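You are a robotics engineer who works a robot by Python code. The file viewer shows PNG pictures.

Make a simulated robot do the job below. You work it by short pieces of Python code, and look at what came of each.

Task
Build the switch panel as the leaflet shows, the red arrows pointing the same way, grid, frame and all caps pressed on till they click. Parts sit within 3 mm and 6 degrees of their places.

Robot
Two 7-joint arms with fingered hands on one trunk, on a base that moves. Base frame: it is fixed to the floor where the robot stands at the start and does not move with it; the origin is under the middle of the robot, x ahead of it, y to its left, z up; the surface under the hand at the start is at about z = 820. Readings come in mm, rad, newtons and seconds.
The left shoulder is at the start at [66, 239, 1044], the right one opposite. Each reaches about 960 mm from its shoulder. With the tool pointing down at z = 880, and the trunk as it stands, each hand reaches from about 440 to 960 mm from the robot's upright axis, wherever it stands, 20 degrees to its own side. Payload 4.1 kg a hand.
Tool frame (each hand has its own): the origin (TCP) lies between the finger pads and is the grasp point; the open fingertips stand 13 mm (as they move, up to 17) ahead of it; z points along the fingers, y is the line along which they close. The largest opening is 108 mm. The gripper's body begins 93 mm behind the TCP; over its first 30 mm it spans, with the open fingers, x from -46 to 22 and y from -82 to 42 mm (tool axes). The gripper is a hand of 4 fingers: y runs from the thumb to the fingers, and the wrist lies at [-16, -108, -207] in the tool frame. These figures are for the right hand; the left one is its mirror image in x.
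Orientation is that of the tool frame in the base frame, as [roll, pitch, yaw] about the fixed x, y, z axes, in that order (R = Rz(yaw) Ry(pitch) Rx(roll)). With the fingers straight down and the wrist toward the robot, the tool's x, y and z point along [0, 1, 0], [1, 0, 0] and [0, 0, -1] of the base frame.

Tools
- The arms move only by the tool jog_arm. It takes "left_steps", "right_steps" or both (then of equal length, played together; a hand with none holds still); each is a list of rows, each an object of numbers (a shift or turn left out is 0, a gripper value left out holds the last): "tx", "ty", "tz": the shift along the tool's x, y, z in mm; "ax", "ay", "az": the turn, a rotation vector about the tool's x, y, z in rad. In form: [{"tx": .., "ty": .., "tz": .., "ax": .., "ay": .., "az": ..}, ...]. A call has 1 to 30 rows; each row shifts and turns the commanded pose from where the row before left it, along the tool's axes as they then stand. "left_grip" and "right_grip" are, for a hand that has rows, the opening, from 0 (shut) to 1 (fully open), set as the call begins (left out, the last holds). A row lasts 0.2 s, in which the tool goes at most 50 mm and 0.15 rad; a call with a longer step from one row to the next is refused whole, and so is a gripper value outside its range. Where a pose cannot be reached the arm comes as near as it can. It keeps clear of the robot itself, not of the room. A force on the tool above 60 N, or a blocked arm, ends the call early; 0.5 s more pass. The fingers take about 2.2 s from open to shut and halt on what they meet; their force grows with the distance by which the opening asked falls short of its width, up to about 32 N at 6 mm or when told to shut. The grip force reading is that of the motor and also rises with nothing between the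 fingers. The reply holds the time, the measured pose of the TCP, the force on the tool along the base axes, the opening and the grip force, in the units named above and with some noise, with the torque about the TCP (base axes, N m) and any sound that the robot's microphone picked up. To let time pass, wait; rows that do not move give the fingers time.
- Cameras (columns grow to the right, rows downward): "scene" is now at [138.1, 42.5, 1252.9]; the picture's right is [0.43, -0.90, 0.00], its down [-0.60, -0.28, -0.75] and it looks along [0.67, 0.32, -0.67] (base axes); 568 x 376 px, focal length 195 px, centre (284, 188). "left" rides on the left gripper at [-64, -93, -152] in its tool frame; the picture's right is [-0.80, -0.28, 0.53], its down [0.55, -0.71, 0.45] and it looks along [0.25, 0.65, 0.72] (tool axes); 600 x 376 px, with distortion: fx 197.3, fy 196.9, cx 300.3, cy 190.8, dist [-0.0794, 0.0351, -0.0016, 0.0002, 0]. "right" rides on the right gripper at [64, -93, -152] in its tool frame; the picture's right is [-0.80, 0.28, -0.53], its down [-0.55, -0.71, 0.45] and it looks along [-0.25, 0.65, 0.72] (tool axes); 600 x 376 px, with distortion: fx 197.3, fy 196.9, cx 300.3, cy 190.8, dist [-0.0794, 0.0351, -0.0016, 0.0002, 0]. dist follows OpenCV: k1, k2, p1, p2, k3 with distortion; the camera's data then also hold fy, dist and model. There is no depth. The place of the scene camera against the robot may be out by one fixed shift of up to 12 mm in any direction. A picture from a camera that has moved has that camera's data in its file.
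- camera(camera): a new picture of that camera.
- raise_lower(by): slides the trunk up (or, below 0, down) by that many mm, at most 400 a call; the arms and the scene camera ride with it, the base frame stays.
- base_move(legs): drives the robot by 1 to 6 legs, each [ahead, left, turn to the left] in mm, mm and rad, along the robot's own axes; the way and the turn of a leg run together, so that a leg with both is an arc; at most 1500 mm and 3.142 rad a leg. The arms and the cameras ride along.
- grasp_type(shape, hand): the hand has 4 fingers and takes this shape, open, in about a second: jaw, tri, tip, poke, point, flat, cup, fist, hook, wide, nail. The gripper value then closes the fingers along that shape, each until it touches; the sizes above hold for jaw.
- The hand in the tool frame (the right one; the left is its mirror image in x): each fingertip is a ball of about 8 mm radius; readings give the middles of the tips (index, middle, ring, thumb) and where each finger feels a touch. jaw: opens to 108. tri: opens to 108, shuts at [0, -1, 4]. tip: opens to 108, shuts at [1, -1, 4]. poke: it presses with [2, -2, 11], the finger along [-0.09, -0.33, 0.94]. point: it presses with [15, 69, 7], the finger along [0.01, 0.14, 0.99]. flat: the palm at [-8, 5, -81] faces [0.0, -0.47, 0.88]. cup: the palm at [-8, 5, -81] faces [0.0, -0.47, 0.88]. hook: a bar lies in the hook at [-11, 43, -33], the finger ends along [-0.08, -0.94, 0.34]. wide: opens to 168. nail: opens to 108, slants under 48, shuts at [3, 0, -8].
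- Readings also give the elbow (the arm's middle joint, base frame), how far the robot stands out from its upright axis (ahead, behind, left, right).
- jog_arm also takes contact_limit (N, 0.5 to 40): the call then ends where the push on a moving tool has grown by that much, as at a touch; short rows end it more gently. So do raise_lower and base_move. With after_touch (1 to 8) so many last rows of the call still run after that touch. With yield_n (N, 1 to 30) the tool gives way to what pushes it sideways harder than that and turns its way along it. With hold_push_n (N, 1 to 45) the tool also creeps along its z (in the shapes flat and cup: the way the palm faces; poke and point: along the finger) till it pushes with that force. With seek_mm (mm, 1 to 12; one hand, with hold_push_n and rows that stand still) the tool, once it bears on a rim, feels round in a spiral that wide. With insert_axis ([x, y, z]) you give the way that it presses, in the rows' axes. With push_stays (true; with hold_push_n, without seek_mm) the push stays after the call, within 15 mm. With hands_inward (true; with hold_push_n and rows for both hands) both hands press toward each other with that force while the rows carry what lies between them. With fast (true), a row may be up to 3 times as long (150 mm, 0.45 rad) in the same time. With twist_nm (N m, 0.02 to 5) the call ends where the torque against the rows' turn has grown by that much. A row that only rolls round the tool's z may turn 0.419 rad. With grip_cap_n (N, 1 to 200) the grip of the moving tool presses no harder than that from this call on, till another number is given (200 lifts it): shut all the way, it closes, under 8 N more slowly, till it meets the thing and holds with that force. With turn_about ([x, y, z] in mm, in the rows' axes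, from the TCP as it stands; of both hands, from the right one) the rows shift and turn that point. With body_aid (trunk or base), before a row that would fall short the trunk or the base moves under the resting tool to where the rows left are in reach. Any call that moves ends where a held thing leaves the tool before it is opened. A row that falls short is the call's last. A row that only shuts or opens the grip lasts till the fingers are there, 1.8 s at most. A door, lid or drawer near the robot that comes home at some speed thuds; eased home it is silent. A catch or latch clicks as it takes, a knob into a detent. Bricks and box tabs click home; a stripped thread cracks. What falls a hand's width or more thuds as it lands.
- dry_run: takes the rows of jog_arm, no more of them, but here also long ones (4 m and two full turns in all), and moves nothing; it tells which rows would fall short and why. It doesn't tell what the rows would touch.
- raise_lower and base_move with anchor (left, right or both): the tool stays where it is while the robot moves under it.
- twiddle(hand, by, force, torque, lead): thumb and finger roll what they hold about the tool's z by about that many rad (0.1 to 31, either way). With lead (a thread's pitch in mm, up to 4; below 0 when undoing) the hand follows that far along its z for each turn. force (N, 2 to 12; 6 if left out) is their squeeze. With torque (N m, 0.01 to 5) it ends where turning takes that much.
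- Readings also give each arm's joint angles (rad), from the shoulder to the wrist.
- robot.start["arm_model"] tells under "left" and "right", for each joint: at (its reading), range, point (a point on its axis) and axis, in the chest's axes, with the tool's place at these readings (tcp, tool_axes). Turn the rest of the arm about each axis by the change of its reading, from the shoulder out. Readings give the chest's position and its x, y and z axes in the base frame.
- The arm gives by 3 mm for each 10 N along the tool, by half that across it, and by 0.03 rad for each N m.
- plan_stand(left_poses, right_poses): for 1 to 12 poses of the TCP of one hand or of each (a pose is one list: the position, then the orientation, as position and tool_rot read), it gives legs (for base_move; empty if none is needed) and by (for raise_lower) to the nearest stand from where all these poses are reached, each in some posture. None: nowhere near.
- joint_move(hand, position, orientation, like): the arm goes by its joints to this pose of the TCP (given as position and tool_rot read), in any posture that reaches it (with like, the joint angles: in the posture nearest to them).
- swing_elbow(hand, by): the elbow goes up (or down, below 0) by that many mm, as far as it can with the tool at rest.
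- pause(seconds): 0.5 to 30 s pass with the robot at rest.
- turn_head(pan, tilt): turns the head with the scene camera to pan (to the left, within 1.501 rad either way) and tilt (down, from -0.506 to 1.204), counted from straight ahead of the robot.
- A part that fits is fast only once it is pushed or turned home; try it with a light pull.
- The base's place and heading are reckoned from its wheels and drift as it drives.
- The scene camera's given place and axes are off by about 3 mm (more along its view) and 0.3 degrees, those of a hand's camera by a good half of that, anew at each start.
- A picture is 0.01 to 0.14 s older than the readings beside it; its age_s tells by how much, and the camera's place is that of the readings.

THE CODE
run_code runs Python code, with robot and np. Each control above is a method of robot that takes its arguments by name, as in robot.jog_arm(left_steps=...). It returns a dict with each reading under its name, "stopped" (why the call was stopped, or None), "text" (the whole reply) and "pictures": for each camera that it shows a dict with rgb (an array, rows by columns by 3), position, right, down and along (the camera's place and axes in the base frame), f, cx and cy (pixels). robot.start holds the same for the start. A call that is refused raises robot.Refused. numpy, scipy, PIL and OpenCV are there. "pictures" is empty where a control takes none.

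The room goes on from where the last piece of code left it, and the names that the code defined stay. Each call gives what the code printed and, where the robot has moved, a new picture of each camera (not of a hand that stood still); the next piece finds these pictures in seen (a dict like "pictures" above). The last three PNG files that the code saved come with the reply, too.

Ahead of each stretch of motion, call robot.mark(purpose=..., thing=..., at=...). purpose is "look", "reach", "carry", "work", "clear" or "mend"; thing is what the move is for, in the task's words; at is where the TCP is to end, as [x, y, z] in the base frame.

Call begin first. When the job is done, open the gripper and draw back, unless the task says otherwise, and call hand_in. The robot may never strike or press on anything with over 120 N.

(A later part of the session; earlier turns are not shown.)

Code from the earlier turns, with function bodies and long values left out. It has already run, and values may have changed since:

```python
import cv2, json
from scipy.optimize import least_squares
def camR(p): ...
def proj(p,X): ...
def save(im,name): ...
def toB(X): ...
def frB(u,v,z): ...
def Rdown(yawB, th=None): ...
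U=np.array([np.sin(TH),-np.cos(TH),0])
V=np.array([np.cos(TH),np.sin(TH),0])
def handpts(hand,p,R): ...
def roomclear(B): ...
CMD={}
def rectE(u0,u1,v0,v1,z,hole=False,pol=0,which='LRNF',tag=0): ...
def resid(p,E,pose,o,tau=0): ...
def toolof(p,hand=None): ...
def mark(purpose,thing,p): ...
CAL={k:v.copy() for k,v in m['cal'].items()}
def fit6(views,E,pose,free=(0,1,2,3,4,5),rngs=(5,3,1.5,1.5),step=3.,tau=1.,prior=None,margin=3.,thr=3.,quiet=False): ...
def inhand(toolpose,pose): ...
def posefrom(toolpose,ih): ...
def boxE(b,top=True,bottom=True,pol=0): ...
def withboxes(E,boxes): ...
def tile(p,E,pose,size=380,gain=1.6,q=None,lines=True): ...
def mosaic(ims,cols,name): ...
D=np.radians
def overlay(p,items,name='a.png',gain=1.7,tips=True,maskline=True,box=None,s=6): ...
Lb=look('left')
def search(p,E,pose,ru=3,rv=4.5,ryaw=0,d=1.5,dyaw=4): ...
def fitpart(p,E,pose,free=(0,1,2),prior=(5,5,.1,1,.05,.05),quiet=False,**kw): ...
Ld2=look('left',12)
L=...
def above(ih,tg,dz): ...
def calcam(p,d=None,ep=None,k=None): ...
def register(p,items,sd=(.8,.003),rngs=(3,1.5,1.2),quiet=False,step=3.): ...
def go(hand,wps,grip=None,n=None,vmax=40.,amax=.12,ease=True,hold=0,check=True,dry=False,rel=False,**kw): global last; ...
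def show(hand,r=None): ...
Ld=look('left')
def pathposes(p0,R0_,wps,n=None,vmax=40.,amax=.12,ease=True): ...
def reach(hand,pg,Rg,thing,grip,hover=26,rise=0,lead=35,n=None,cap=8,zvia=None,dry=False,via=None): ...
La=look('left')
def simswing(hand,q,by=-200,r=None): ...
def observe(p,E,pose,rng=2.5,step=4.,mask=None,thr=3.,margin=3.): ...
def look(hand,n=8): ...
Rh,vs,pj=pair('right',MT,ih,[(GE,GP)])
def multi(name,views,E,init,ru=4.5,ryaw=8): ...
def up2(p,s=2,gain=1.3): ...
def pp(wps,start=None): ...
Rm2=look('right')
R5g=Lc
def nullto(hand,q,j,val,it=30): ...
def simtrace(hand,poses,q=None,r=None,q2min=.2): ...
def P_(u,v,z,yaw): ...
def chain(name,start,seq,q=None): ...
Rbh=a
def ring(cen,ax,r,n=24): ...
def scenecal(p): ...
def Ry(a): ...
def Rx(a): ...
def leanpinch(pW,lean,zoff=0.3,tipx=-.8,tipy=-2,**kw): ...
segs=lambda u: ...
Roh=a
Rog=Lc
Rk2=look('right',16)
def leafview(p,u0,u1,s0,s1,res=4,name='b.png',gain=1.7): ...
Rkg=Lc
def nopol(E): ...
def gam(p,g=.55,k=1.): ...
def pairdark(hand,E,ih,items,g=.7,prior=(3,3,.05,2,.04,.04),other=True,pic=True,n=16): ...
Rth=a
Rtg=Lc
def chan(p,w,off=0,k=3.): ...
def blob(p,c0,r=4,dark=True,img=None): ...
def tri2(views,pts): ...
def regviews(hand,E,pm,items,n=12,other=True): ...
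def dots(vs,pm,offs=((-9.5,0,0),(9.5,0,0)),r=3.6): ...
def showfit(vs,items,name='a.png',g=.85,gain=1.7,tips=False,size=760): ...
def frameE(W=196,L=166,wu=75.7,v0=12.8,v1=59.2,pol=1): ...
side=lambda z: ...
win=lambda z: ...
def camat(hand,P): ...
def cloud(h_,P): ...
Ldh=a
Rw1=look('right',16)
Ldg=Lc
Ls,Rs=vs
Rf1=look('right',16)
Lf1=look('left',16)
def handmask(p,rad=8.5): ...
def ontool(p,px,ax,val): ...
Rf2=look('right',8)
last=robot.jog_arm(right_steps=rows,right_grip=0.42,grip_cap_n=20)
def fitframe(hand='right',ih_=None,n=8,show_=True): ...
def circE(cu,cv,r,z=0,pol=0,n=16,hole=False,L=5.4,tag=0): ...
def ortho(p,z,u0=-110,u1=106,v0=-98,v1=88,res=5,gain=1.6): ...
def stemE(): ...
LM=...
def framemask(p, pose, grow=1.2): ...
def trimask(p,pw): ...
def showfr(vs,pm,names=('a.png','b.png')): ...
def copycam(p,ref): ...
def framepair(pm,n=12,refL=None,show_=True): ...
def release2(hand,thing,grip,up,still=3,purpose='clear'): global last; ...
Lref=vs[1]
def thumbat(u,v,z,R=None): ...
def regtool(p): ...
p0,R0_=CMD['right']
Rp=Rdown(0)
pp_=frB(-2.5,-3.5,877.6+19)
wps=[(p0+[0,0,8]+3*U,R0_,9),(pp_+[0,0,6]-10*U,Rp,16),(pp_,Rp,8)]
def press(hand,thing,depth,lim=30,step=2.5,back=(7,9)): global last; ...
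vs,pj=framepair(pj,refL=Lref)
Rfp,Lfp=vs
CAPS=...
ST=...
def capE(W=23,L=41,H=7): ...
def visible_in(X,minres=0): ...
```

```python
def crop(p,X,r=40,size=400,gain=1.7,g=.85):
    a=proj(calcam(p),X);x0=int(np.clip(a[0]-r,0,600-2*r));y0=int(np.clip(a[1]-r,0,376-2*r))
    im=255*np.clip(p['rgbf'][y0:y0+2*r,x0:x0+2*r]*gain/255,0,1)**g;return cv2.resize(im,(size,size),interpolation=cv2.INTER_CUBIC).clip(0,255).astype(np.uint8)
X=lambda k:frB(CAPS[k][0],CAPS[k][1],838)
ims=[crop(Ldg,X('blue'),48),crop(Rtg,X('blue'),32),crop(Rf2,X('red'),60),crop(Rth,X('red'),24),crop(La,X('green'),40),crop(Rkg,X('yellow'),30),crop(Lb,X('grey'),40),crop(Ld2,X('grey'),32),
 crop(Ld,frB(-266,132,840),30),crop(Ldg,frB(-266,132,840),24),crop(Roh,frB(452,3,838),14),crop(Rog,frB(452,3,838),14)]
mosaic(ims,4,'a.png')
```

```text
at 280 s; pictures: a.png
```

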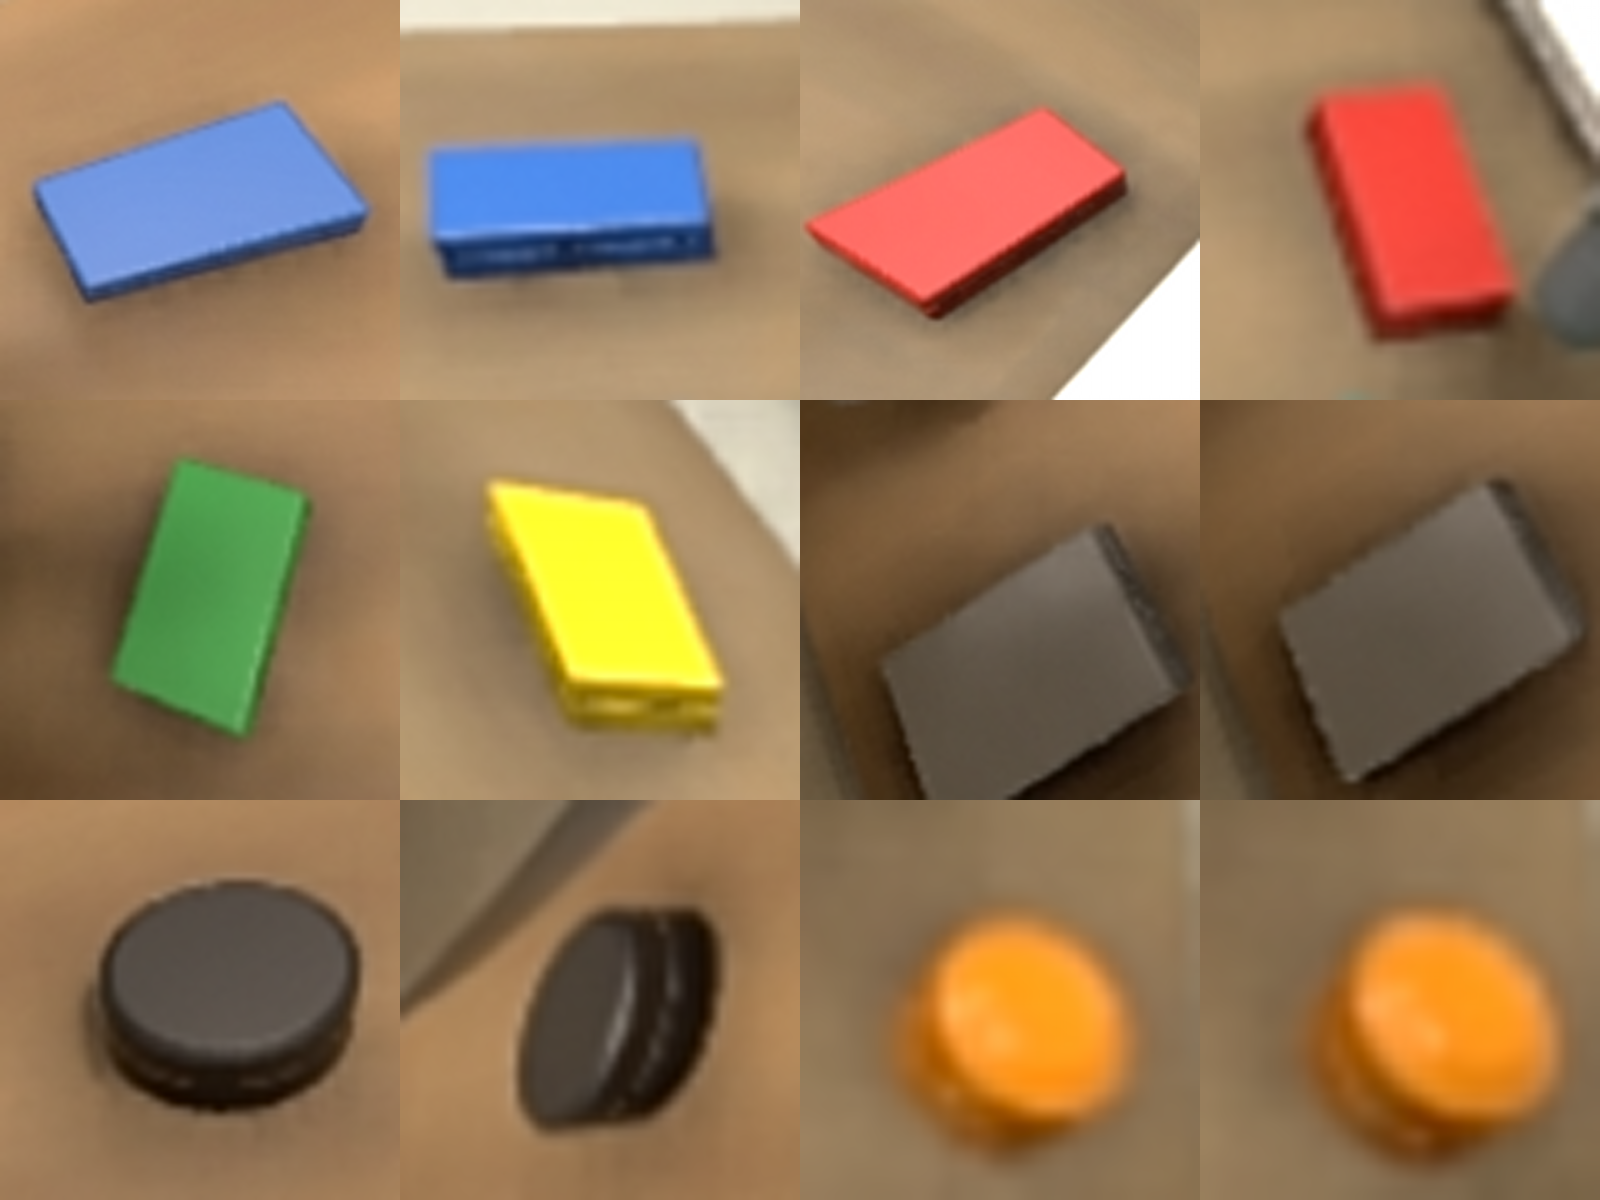

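```python
def cylE(r,H,n=20,pol=0):
    E=circE(0,0,r,0,pol=pol,n=n)+circE(0,0,r,-H,pol=0,n=n,tag=2);a=r*.72
    return withboxes(E,[(-a,a,-a,a,-H,0)])
def jointfit(views,mk,x0,nd,rngs=(3,2,1.3,1.2),g=.8,yaw=True,ru=6):
    # x=(u,v,yaw,dims...); last dim is the height over the board
    vv=[]
    for p in views:
        p2=gam(p,g);p2['mask']=handmask(p);p2['occ']=[];p2.pop('d',None);vv.append(p2)
    x=np.array(x0,float);pose=lambda x:np.array([x[0],x[1],x[2],832.8+x[-1],0,0])
    ps=search(vv[0],mk(*x[3:]),pose(x),ru=ru,rv=ru,ryaw=8 if yaw else 0,dyaw=4);x[:3]=ps[:3]
    dd=np.zeros((len(vv),6));pr=np.r_[[.9]*3,[.003]*3]
    for rg in rngs:
        OB=[observe(calcam(p,CAL[p['hand']]+d),mk(*x[3:]),pose(x),rg,step=2,mask=p['mask'],margin=2.5,thr=1.5) for p,d in zip(vv,dd)]
        def f(y,raw=False):
            x_=y[:len(x)];d_=y[len(x):].reshape(-1,6);E=mk(*x_[3:])
            r=np.concatenate([resid(calcam(p,CAL[p['hand']]+d),E,pose(x_),o,0) for p,d,o in zip(vv,d_,OB)])
            if raw: return r
            r=r/max(.25,rg/8);return np.r_[.5*r/(1+(r/1.5)**2)**.35,(d_/pr).ravel(),(x_[3:]-np.array(x0[3:]))/3,0 if yaw else x_[2]*1e3]
        y=least_squares(f,np.r_[x,dd.ravel()],x_scale=np.r_[1,1,.01,np.ones(len(x)-3),np.tile(pr,len(vv))]).x;x=y[:len(x)];dd=y[len(x):].reshape(-1,6)
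    print(np.r_[x[:2],np.degrees(x[2]),x[3:]].round(2),'med %.2f'%np.median(np.abs(f(y,True))),[len(o['idx']) for o in OB])
    return x,[tile(p,mk(*x[3:]),pose(x),size=270,gain=1.4,q=calcam(p,CAL[p['hand']]+d)) for p,d in zip(vv,dd)][:3]
ims=[];FITS={}
for k,views in (('red',[Rf2,Rth,R5g,Rf1,Rbh,Ls]),('blue',[Ldg,Rtg,Ldh,Rth,Rs]),('yellow',[Rkg,Ldg,Ld,Rk2,Ldh,Rfp]),('green',[La,Ld,Lb,Lf1]),('grey',[Lb,Ld2,L])):
    print(k,end=' ');x,t=jointfit(views,capE,list(CAPS[k])+[23,41,7],3);FITS[k]=x;ims+=t
print('bk',end=' ');x,t=jointfit([Ld,Ldg,Rk2,Lb,Rh,Rkg],cylE,[-266,132,0,15,12],2,yaw=False);FITS['bk']=x;ims+=t
print('ok',end=' ');x,t=jointfit([Roh,Rog,Rm2,Rw1],cylE,[452,3,0,9,10],2,yaw=False);FITS['ok']=x;ims+=t
mosaic(ims,6,'a.png')
```

```text
red [211.87  66.71  -8.25  21.8   41.01  10.41] med 0.12 [77, 81, 81, 79, 63, 57]
blue [ 86.43 150.58  86.32  21.91  41.21  10.1 ] med 0.11 [84, 84, 84, 84, 84]
yellow [-182.39  167.45   76.72   22.4    42.61    6.71] med 0.10 [66, 84, 38, 67, 82, 83]
green [-370.33  151.5   -24.76   21.87   41.28    9.91] med 0.11 [75, 84, 84, 82]
grey [-446.77  -75.45   89.1    23.39   43.84    0.16] med 0.10 [59, 88, 90]
bk [-263.97  131.91   -0.     14.71   13.52] med 0.14 [26, 30, 29, 30, 21, 20]
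ok [452.78   0.64  -0.     9.31   9.3 ] med 0.13 [28, 30, 30, 29]
at 280 s; pictures: a.png
```

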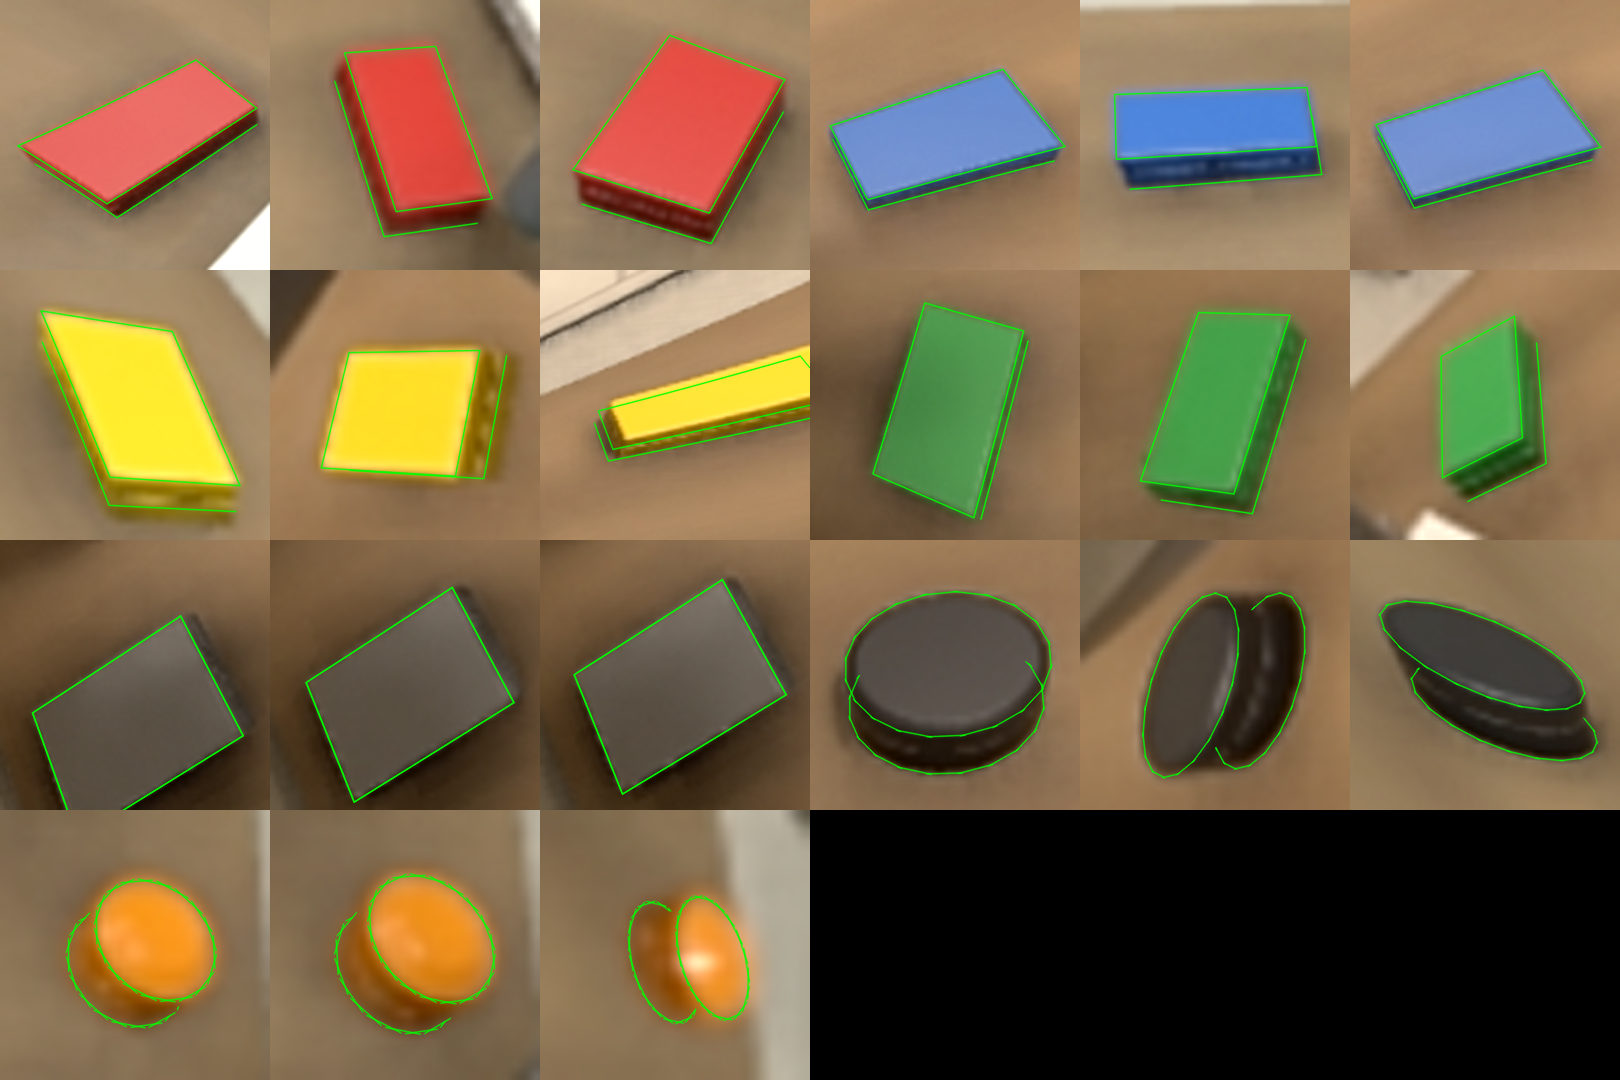

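```python
CE=capE(22,41.1,10.1);ZC=842.9
def refit(views,x0):
    vv=[]
    for p in views:
        p2=gam(p,.8);p2['mask']=handmask(p);p2['occ']=[];p2.pop('d',None);vv.append(p2)
    out=[fitpart(p,CE,np.r_[x0,ZC],ru=4.5,rv=4.5,quiet=True)[:3] for p in vv];print(np.array([[o[0],o[1],np.degrees(o[2])] for o in out]).round(1).tolist());return np.median(out,0)
CAP={k:np.r_[FITS[k][:3],ZC] for k in ('red','blue','green')}
CAP['yellow']=np.r_[refit([Rkg,Ldg,Rk2,Ldh,Rfp],FITS['yellow'][:3]),ZC];CAP['grey']=np.r_[refit([Lb,Ld2,L],FITS['grey'][:3]),ZC]
def chain2(hand,name,start,seq,q=None):
    print('==',hand,name);cur=start;q=np.array(last[hand+'_joint angles']) if q is None else q
    for s in seq:
        if isinstance(s,(int,float)):
            q,e=simswing(hand,q,s);print('   swing',s,e.round(),q)
        else:
            poses=pathposes(*cur,s);q,E,em,lm=simtrace(hand,poses,q);cur=s[-1][:2];hc=np.min([roomclear(toB(handpts(hand,*P))).min(0) for P in poses],0)
            print('   to',np.round(toB(s[-1][0])),'elb end',E[-1].round(),'elb clear',roomclear(E).min(0)[:3].round(),'hand',hc[[0,1,2,4]].round(),'err %.1f lim %.2f'%(em,lm),q)
    return q
sR=CMD['right'];sL=CMD['left']
chain2('right','yellow',sR,[[P_(-160,150,890,77),P_(-182,167,835,77)],[P_(-182,167,895,77),P_(-65,31,895,0)]])
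chain2('left','yellow',sL,[[P_(-182,167,860,-103),P_(-182,167,835,-103)],[P_(-182,167,895,-103),P_(-65,31,895,0)]])
chain2('right','blue',sR,[[P_(86,150,860,86),P_(86,150,835,86)],[P_(86,150,895,86),P_(-40,31,895,0)],[P_(212,67,860,-8),P_(212,67,835,-8)],[P_(212,67,895,-8),P_(10,31,895,0)]])
q=chain2('left','green',sL,[[P_(-370,151,860,-25),P_(-370,151,835,-25)],[P_(-370,151,895,-25),P_(-15,31,895,0)]])
chain2('left','grey',P_(-15,31,895,0),[[P_(-430,-70,880,89),P_(-447,-75,835,89)],[P_(-447,-75,895,89),P_(60,31,895,0)]],q);None
```

```text
[[-179.4, 165.8, 76.7], [-178.9, 165.3, 76.9], [-180.1, 166.3, 77.1], [-177.5, 164.5, 76.2], [-180.0, 166.8, 77.0]]
[[-442.4, -76.2, 88.4], [-442.1, -76.3, 89.3], [-441.9, -75.9, 89.3]]
== right yellow
   to [-182.  167.  835.] elb end [ 107. -153. 1150.] elb clear [220. 647. 272.] hand [493. 276. 189.  21.] err 42.4 lim 0.21 [ 1.29 -0.19 -1.16  0.41  1.61 -0.81 -0.74]
   to [-65.  31. 895.] elb end [ 290. -109. 1146.] elb clear [250. 645. 269.] hand [554. 276. 187.  27.] err 37.7 lim 0.21 [ 1.21  0.3  -1.54  1.74  0.53 -1.5   1.82]
== left yellow
   to [-182.  167.  835.] elb end [-285. -128. 1131.] elb clear [825. 123. 312.] hand [635. 231. 189.  23.] err 0.0 lim 0.34 [ 1.04  0.48 -0.69  0.67  1.6  -1.49 -1.61]
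   to [-65.  31. 895.] elb end [-312. -283.  965.] elb clear [832. 141. 314.] hand [515. 231. 156.  27.] err 0.0 lim 0.37 [ 0.47  0.42 -0.75  2.02  0.12 -1.63  0.96]
== right blue
   to [ 86. 150. 835.] elb end [ 371. -127. 1130.] elb clear [115. 864. 309.] hand [351. 452. 206.  45.] err 0.0 lim 0.27 [ 1.07  0.47 -1.11  1.14  1.66 -0.97 -0.87]
   to [-40.  31. 895.] elb end [ 299. -169. 1042.] elb clear [120. 839. 302.] hand [351. 410. 187.  50.] err 0.0 lim 0.36 [ 0.89  0.23 -1.21  1.74  0.26 -1.65  1.46]
   to [212.  67. 835.] elb end [ 488. -245. 1044.] elb clear [ 49. 853. 384.] hand [267. 425. 214.  96.] err 0.0 lim 0.36 [ 0.65  0.71 -1.09  1.87  0.26 -1.37  1.39]
   to [ 10.  31. 895.] elb end [ 348. -175. 1042.] elb clear [ 44. 888. 387.] hand [267. 460. 200. 106.] err 0.0 lim 0.37 [ 0.85  0.35 -1.2   1.85  0.27 -1.64  1.44]
== left green
   to [-370.  151.  835.] elb end [-440. -285. 1052.] elb clear [980. 134. 483.] hand [689.  94. 191.  13.] err 0.0 lim 0.36 [ 0.5   0.8  -0.41  1.4   1.01 -0.99 -0.17]
   to [-15.  31. 895.] elb end [-261. -275.  954.] elb clear [801. 128. 479.] hand [465.  94. 187.  20.] err 0.0 lim 0.33 [ 0.49  0.28 -0.78  1.95  0.04 -1.67  0.95]
== left grey
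   to [-447.  -75.  835.] elb end [-316. -405.  916.] elb clear [804. 279. 519.] hand [469.  14. 214. 161.] err 14.4 lim 0.00 [ 0.12  0.33  0.    1.83 -0.33 -1.92  1.43]
   to [ 60.  31. 895.] elb end [-155. -293.  938.] elb clear [695. 296. 539.] hand [390.  14. 213. 160.] err 14.1 lim 0.00 [ 0.47 -0.   -0.71  1.79 -0.17 -1.68  0.81]
at 280 s; pictures: none, as the robot has not moved
```

```python
def PL(u,v,z,yaw,lean=0): return (frB(u,v,z),Rdown(D(yaw))@Ry(D(lean)))
for lean in (0,-10):
    chain2('right','red %d'%lean,sR,[[PL(190,60,885,-8,lean),PL(212,67,835,-8,lean)],[PL(212,67,895,-8,lean),PL(10,31,895,0,lean)],[PL(86,150,860,86),PL(86,150,835,86)],[PL(86,150,895,86),PL(-40,31,895,0)]])
chain2('right','red swing',sR,[[PL(140,45,910,-6)],-45,[PL(200,64,875,-8),PL(212,67,835,-8)],[PL(212,67,895,-8),PL(10,31,895,0)],[PL(86,150,860,86),PL(86,150,835,86)],[PL(86,150,895,86),PL(-40,31,895,0)]]);None
```

```text
== right red 0
   to [212.  67. 835.] elb end [ 464. -271. 1004.] elb clear [ 76. 873. 445.] hand [267. 465. 209.  96.] err 0.0 lim 0.26 [ 0.54  0.6  -0.91  1.85  0.19 -1.42  1.22]
   to [ 10.  31. 895.] elb end [ 327. -204. 1006.] elb clear [ 70. 867. 428.] hand [267. 460. 200. 106.] err 0.0 lim 0.33 [ 0.74  0.27 -1.07  1.83  0.16 -1.68  1.29]
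   to [ 86. 150. 835.] elb end [ 371. -127. 1130.] elb clear [118. 872. 309.] hand [351. 464. 204.  45.] err 0.0 lim 0.36 [ 1.07  0.47 -1.11  1.14  1.66 -0.97 -0.87]
   to [-40.  31. 895.] elb end [ 299. -170. 1041.] elb clear [120. 839. 302.] hand [351. 410. 187.  50.] err 0.0 lim 0.36 [ 0.89  0.23 -1.21  1.74  0.26 -1.65  1.46]
== right red -10
   to [212.  67. 835.] elb end [ 446. -246. 1012.] elb clear [ 94. 871. 442.] hand [265. 462. 206.  94.] err 0.0 lim 0.25 [ 0.61  0.57 -1.01  1.81  0.15 -1.56  1.2 ]
   to [ 10.  31. 895.] elb end [ 301. -188. 1020.] elb clear [ 90. 841. 408.] hand [265. 431. 196. 104.] err 0.0 lim 0.21 [ 0.81  0.22 -1.13  1.75  0.16 -1.8   1.25]
   to [ 86. 150. 835.] elb end [ 370. -128. 1129.] elb clear [123. 846. 310.] hand [351. 436. 201.  45.] err 0.0 lim 0.24 [ 1.07  0.47 -1.11  1.14  1.66 -0.97 -0.87]
   to [-40.  31. 895.] elb end [ 299. -171. 1040.] elb clear [121. 839. 303.] hand [351. 410. 187.  50.] err 0.0 lim 0.36 [ 0.88  0.23 -1.2   1.74  0.26 -1.65  1.45]
== right red swing
   to [140.  45. 910.] elb end [ 421. -233. 1010.] elb clear [119. 876. 444.] hand [341. 469. 192. 153.] err 0.0 lim 0.25 [ 0.64  0.5  -0.92  2.    0.22 -1.68  1.24]
   swing -45 [ 372. -265.  965.] [ 0.52  0.34 -0.74  1.96  0.07 -1.72  1.01]
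   to [212.  67. 835.] elb end [ 416. -302.  958.] elb clear [124. 930. 508.] hand [267. 598. 200.  96.] err 0.0 lim 0.34 [ 0.42  0.44 -0.7   1.82  0.07 -1.46  0.99]
   to [ 10.  31. 895.] elb end [ 308. -226.  983.] elb clear [122. 849. 458.] hand [267. 460. 200. 106.] err 0.0 lim 0.32 [ 0.67  0.2  -0.98  1.81  0.08 -1.69  1.17]
   to [ 86. 150. 835.] elb end [ 366. -135. 1111.] elb clear [129. 853. 322.] hand [351. 464. 204.  45.] err 0.0 lim 0.34 [ 1.02  0.44 -0.99  1.14  1.56 -1.04 -0.87]
   to [-40.  31. 895.] elb end [ 292. -182. 1026.] elb clear [128. 832. 314.] hand [351. 410. 187.  50.] err 0.0 lim 0.34 [ 0.84  0.2  -1.16  1.73  0.21 -1.67  1.39]
at 280 s; pictures: none, as the robot has not moved
```

```python
pC=CAP['red'].copy();p0,R0_=CMD['right']
mark('reach','red cap',frB(pC[0],pC[1],835))
r=go('right',[(p0+[0,0,8]+14*U+4*V,R0_,22),PL(140,42,912,-5)])
if not r['stopped']:
    last=robot.grasp_type(shape='nail',hand='right')
    last=robot.swing_elbow(hand='right',by=-45);show('right')
Rp1=look('right',16);Lp1=look('left',16);copycam(Lp1,Lfp)
save(ortho(Lp1,876.6,gain=1.2),'a.png')
```

```text
right sim: err 0.0 limit margin 0.24 q [ 0.64  0.51 -0.92  2.01  0.22 -1.68  1.23] elbow [ 424. -234. 1011.] hand[R,L,shelf,table,leaf] [342. 460. 192.  30. 157.] elb [116. 868. 440. 157. 496.] rows 5
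right t 281.1 | B [139.01  42.18 911.53] yaw -4.82 lean [-4. -1.] F [ 0.6  0.1 -0.5] Tq [-0.03  0.01 -0.02] w 0.0 gf 11.4
    q [0.637, 0.51, -0.923, 2.009, 0.222, -1.667, 1.234] elb [ 423. -236. 1014.] tips [[9.5, 4.1, 3.5], [-8.2, 1.0, 2.9], [-27.3, -4.0, -71.7], [2.3, -5.0, 2.3]]
    meas-cmd [-0.99  0.18 -0.47] [ 1.  4. -3.]
right t 282.8 | B [138.14  42.94 912.66] yaw -4.72 lean [-6. -2.] F [ 0.4  0.5 -0.3] Tq [-0.03  0.    0.02] w 104.8 gf 0.1
    q [0.531, 0.363, -0.761, 1.977, 0.101, -1.707, 1.031] elb [ 381. -265.  973.] tips [[0.2, 60.5, 2.4], [-7.3, -60.6, 2.3]]
at 283 s; pictures: scene, right, a.png
```

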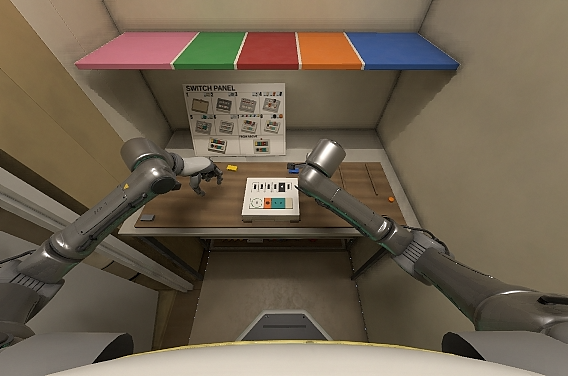

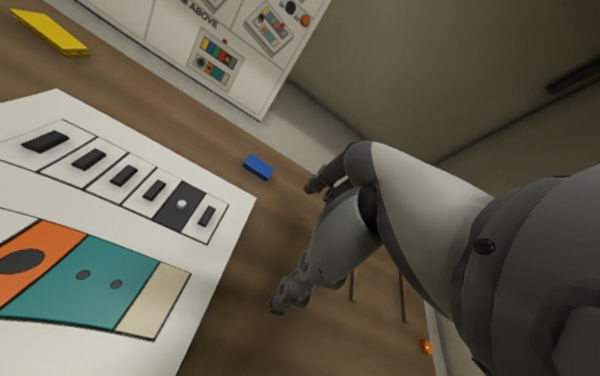

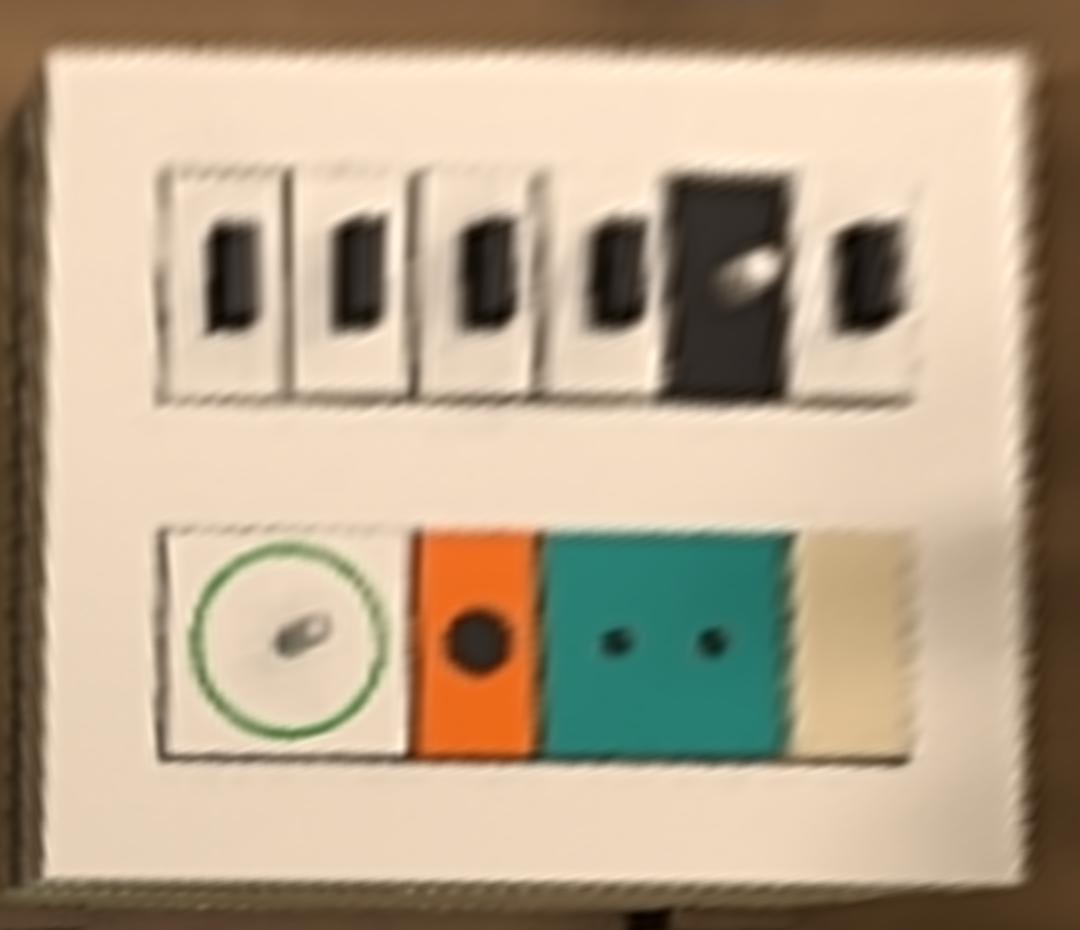

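```python
FO=rectE(-98,98,-83.05,83.05,0,pol=1);FPO=np.array([-2.6,-5.35,D(-.33),876.3])
LM2={k:[LM[k][0],LM[k][1].copy()] for k in ('ring','odot','tdots')}
for k in ('W1','W2','W4','W5','W3'): LM2[k]=[stemE(),LM[k][1].copy()]
PV=[Rp1,Lp1,Rfp]
for p in PV: p['occ']=[]
for it in range(3):
    for p in PV: register(p,[(FO,FPO)]+[(E,ps) for E,ps in LM2.values()],rngs=(2.5,1.5,1.2) if it==0 else (1.2,),step=2,sd=(1.,.003),quiet=it<2)
    FPO=fit6(PV,FO,FPO,free=(0,1,2,3),rngs=(1.2,),step=3,tau=0,quiet=it<2)[:4]
    for k,(E,ps) in LM2.items():
        if it==2: print(k,end=' ')
        LM2[k][1]=fit6(PV,E,ps,free=(0,1) if k in('ring','odot') else (0,1,2),rngs=(1.5,1.1),step=1.,margin=1.5,tau=0,quiet=it<2)[:4]
ims=[]
for k in ('W1','W2','W4','W5','W3'): ims+=[tile(p,LM2[k][0],LM2[k][1],size=300,gain=1.3,q=calcam(p)) for p in PV[:2]]
mosaic(ims[0::2]+ims[1::2],5,'a.png')
```

```text
reg right [-0.78  1.7   0.67] [-0.16 -1.42  3.16] n 311 med 0.09
reg left [ 0.73  1.04 -1.36] [0.59 2.39 1.07] n 530 med 0.09
reg right [-0.78  0.43 -1.13] [-2.2  -2.94  1.17] n 380 med 0.08
fit u -2.48 v -5.28 yaw -0.32 deg z 876.10 tilt 0.0 0.0 mrad | n 530 med 0.07 sd [0.04 0.04 0.03 0.06 0.   0.  ]
ring fit u -52.46 v -40.24 yaw 0.00 deg z 876.57 tilt 0.0 0.0 mrad | n 288 med 0.31 sd [0.06 0.06 0.   0.   0.   0.  ]
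odot fit u -14.74 v -40.54 yaw 0.00 deg z 876.84 tilt 0.0 0.0 mrad | n 98 med 0.11 sd [0.07 0.06 0.   0.   0.   0.  ]
tdots fit u 22.46 v -40.57 yaw -0.29 deg z 876.81 tilt 0.0 0.0 mrad | n 144 med 0.29 sd [0.07 0.07 0.4  0.   0.   0.  ]
W1 fit u -65.28 v 30.77 yaw -0.13 deg z 876.60 tilt 0.0 0.0 mrad | n 132 med 0.17 sd [0.05 0.12 0.6  0.   0.   0.  ]
W2 fit u -40.27 v 31.48 yaw -0.05 deg z 876.60 tilt 0.0 0.0 mrad | n 132 med 0.08 sd [0.05 0.11 0.62 0.   0.   0.  ]
W4 fit u -14.79 v 31.42 yaw 0.45 deg z 876.60 tilt 0.0 0.0 mrad | n 107 med 0.12 sd [0.06 0.14 0.74 0.   0.   0.  ]
W5 fit u 10.70 v 31.38 yaw -0.13 deg z 876.60 tilt 0.0 0.0 mrad | n 88 med 0.14 sd [0.08 0.14 0.88 0.   0.   0.  ]
W3 fit u 60.05 v 30.90 yaw -0.84 deg z 876.60 tilt 0.0 0.0 mrad | n 88 med 0.15 sd [0.1  0.16 1.16 0.   0.   0.  ]
at 283 s; pictures: a.png
```

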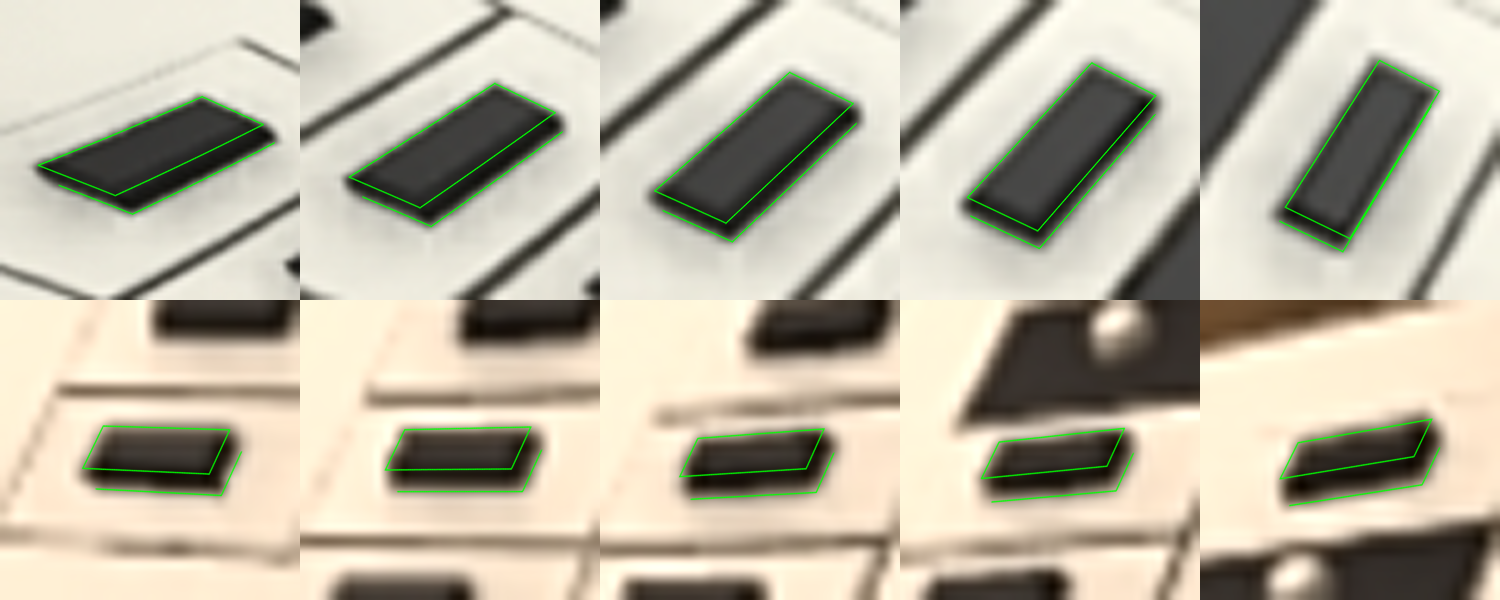

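```python
def cappose(pC,hand,zt=834.8,lean=0,flip=False,tip=(.3,-.5,-8.8)):
    # TCP pose that puts the middle between the two ball tips over the cap's middle
    yaw=pC[2]+(np.pi if flip else 0);R=Rdown(yaw)@Ry(D(lean));t_=np.array(tip)*([-1,1,1] if hand=='left' else 1)
    return frB(pC[0],pC[1],zt-tip[2])-R@t_,R
def fitcap(p,pC,E=None,**kw):
    p2=gam(p,.8);p2['occ']=[];return fitpart(p2,E or CE,pC,**kw)[:4]
pg,Rg=cappose(pC,'right')
reach('right',pg,Rg,'red cap',0.43,hover=24,zvia=48,lead=25,cap=6)
a=look('right');pC=fitcap(a,pC,ru=3,rv=3);overlay(a,[(CE,pC)]);print(last['right_fingertips'])
```

```text
right sim: err 0.0 limit margin 0.34 q [ 0.45  0.46 -0.71  1.87  0.11 -1.51  1.01] elbow [ 422. -291.  970.] hand[R,L,shelf,table,leaf] [266. 600. 200.   0. 108.] elb [118. 937. 503. 178. 532.] rows 6
right t 284.4 | B [212.91  66.71 857.79] yaw -8.37 lean [-1. -1.] F [-0.1 -0.4 -0.2] Tq [-0.01  0.    0.02] w 48.4 gf 0.0
    q [0.443, 0.456, -0.698, 1.871, 0.101, -1.513, 1.007] elb [ 423. -295.  966.] tips [[1.1, 29.9, -6.3], [-1.5, -31.8, -7.1]]
    meas-cmd [ 0.67 -0.45 -1.01] [1. 1. 2.]
fit u 212.60 v 66.39 yaw -8.06 deg z 842.90 tilt 0.0 0.0 mrad | n 105 med 0.14 sd [0.07 0.13 0.36 0.   0.   0.  ]
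[[1.1, 29.9, -6.3], [-9.2, -4.4, -50.4], [-27.2, -7.6, -60.0], [-1.5, -31.8, -7.1]]
at 284 s; pictures: scene, right, a.png
```

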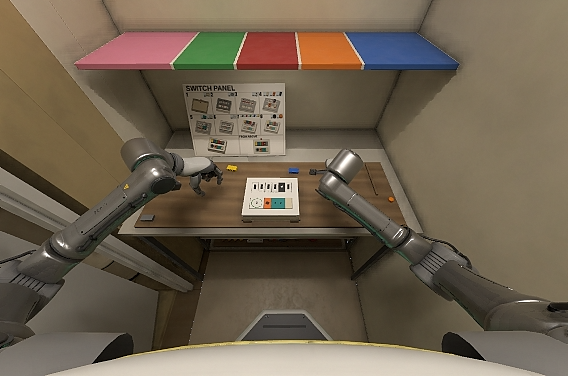

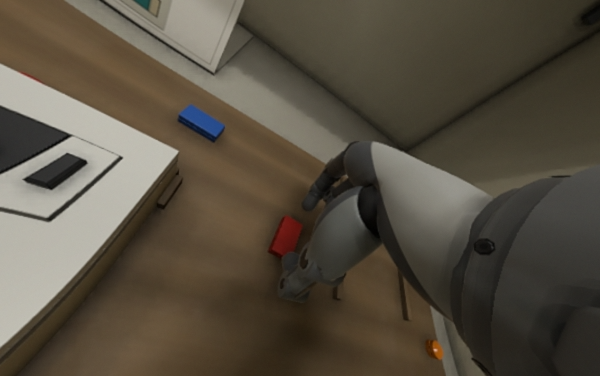

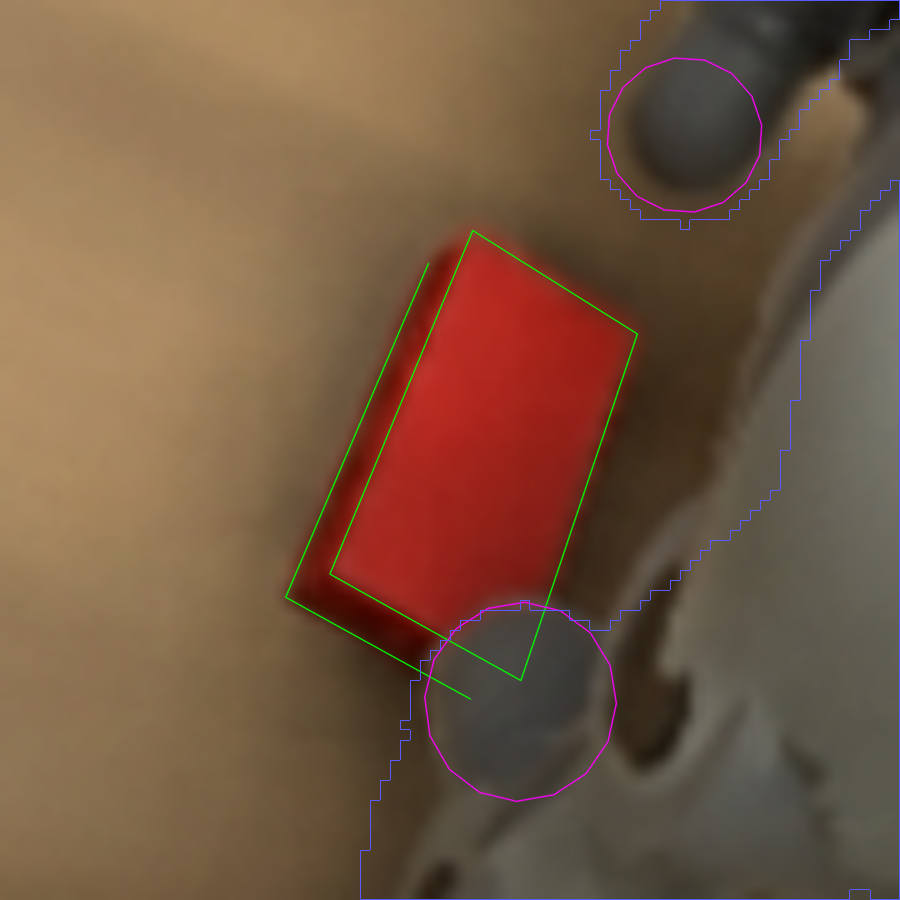

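```python
def nailpick(hand,pC,thing,E=None,lean=0,flip=False,cap=6,grip=0.15,tip=(.2,-.8,-8.8),pic=True):
    E=E or CE
    pg,Rg=cappose(pC,hand,lean=lean,flip=flip,tip=tip);pg[2]=pC[3]-E.boxes[0][5]+E.boxes[0][4]+0.3
    mark('reach',thing,pg)
    r=go(hand,[(pg+[0,0,13],Rg,6),(pg+[0,0,5],Rg,4),(pg+[0,0,-5],Rg,2)],ease=False,rel=True,contact_limit=3,check=False)
    a=look(hand,4);p1=fitcap(a,pC,E,ru=1.5,rv=1.5);i1=inhand(toolof(a),p1);print('before closing',i1[0])
    if not r['stopped'] or i1[0][2]>E.boxes[0][4]+5.5:
        print('NOT standing on the board');overlay(a,[(E,p1)]);return None,None
    go(hand,[],grip=grip,grip_cap_n=cap,hold=4,hold_push_n=3)
    a=look(hand);p2=fitcap(a,p1,E,ru=1.5,rv=1.5);ih=inhand(toolof(a),p2);print('in hand',ih[0])
    if pic: overlay(a,[(E,p2)])
    return a,ih
Lc,ih=nailpick('right',pC,'red cap')
```

```text
right t 286.8 | B [213.66  67.74 832.93] yaw -8.40 lean [0. 1.] F [-0.   1.2  1.3] Tq [ 0.06  0.04 -0.01] w 47.2 gf 0.1
    q [0.419, 0.443, -0.712, 1.819, 0.07, -1.449, 1.012] elb [ 419. -303.  958.] tips [[0.1, 30.8, -7.5], [-2.0, -32.1, -9.1]]
   >> right_touch: [[4.3, 29.6, 1.1], -, -, -]
   >> stopped in row 9 (right hand): the force on the tool changed by as much as was asked; the commanded pose now lies on the row's line, as far along as the tool got
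fit u 213.23 v 66.73 yaw -7.61 deg z 842.90 tilt 0.0 0.0 mrad | n 98 med 0.17 sd [0.07 0.15 0.35 0.   0.   0.  ]
before closing [ 0.28 -1.05 -9.97]
right t 289.1 | B [212.04  67.74 832.71] yaw -7.98 lean [-1.  2.] F [-0.9 -1.3  2.8] Tq [ 0.02  0.02 -0.01] w 38.8 gf 5.7
    q [0.419, 0.447, -0.714, 1.817, 0.073, -1.44, 1.005] elb [ 418. -304.  961.] tips [[1.2, 24.7, -9.3], [-1.3, -28.1, -9.3]]
   >> right_mean force: [-1.27, 0.04, 3.03]
   >> right_touch: [[2.3, 21.4, -6.3], -, -, [-1.3, -22.0, -8.9]]
fit u 211.69 v 66.93 yaw -7.04 deg z 842.90 tilt 0.0 0.0 mrad | n 80 med 0.18 sd [0.08 0.19 0.38 0.   0.   0.  ]
in hand [  0.25  -0.83 -10.2 ]
at 289 s; pictures: scene, right, a.png
```

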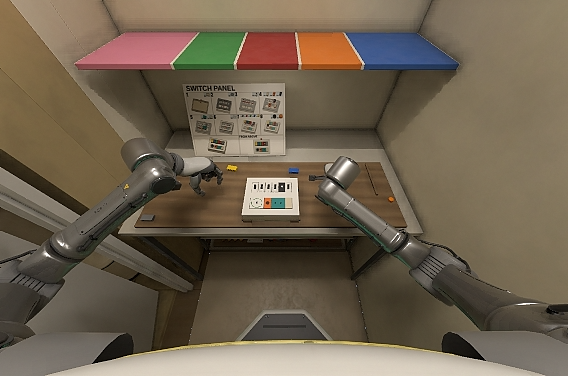

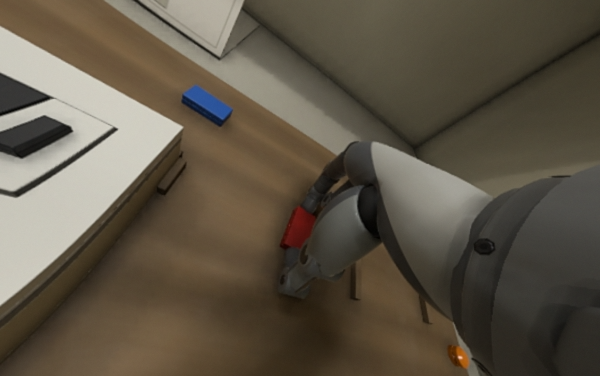

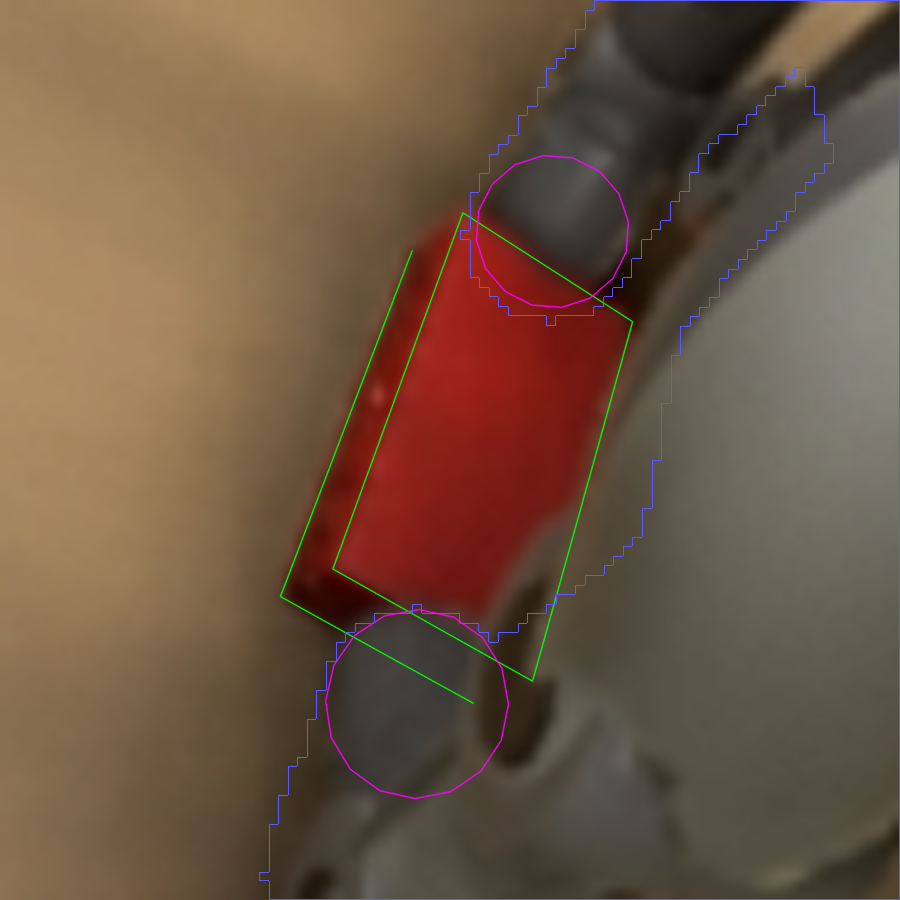

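```python
def capseat(k): p=LM2[k][1];return np.array([p[0],p[1],p[2]*.5+D(-.1),886.7])
tg=capseat('W5');print(tg)
mark('carry','red cap',above(ih,tg,0)[0])
p0,R0_=CMD['right']
r=go('right',[(p0+[0,0,16],R0_,8)],ease=False,check=False)
a=look('right');p2=gam(a,.8);p2['occ']=[]
pj=fit6([p2],CE,posefrom(toolof(a),ih),rngs=(2.5,1.6,1.2),step=1.5,margin=1.5,tau=0,prior=(3,3,.1,1.5,.1,.1));print(inhand(toolof(a),pj)[0]);overlay(a,[(CE,pj),(CE,posefrom(toolof(a),ih))],tips=False);None
```

```text
[ 10.7   31.38  -0.   886.7 ]
right t 289.9 | B [214.04  67.15 846.85] yaw -7.99 lean [1. 2.] F [-0.2 -0.6 -0.2] Tq [0.03 0.01 0.02] w 38.8 gf 5.9
    q [0.429, 0.449, -0.702, 1.848, 0.086, -1.48, 0.998] elb [ 421. -300.  962.] tips [[1.3, 26.2, -8.0], [-1.3, -28.1, -9.3]]
   >> right_touch: [[1.3, 20.0, -8.0], -, -, [-0.9, -22.0, -9.3]]
    meas-cmd [ 2.   -0.59 -1.86] [-1. -0.  0.]
fit u 213.55 v 66.65 yaw -6.58 deg z 856.84 tilt -46.1 17.9 mrad | n 80 med 0.16 sd [ 0.67  0.72  0.5   1.31 27.37 17.31]
[ 0.41 -0.54 -9.99]
at 290 s; pictures: scene, right, a.png
```

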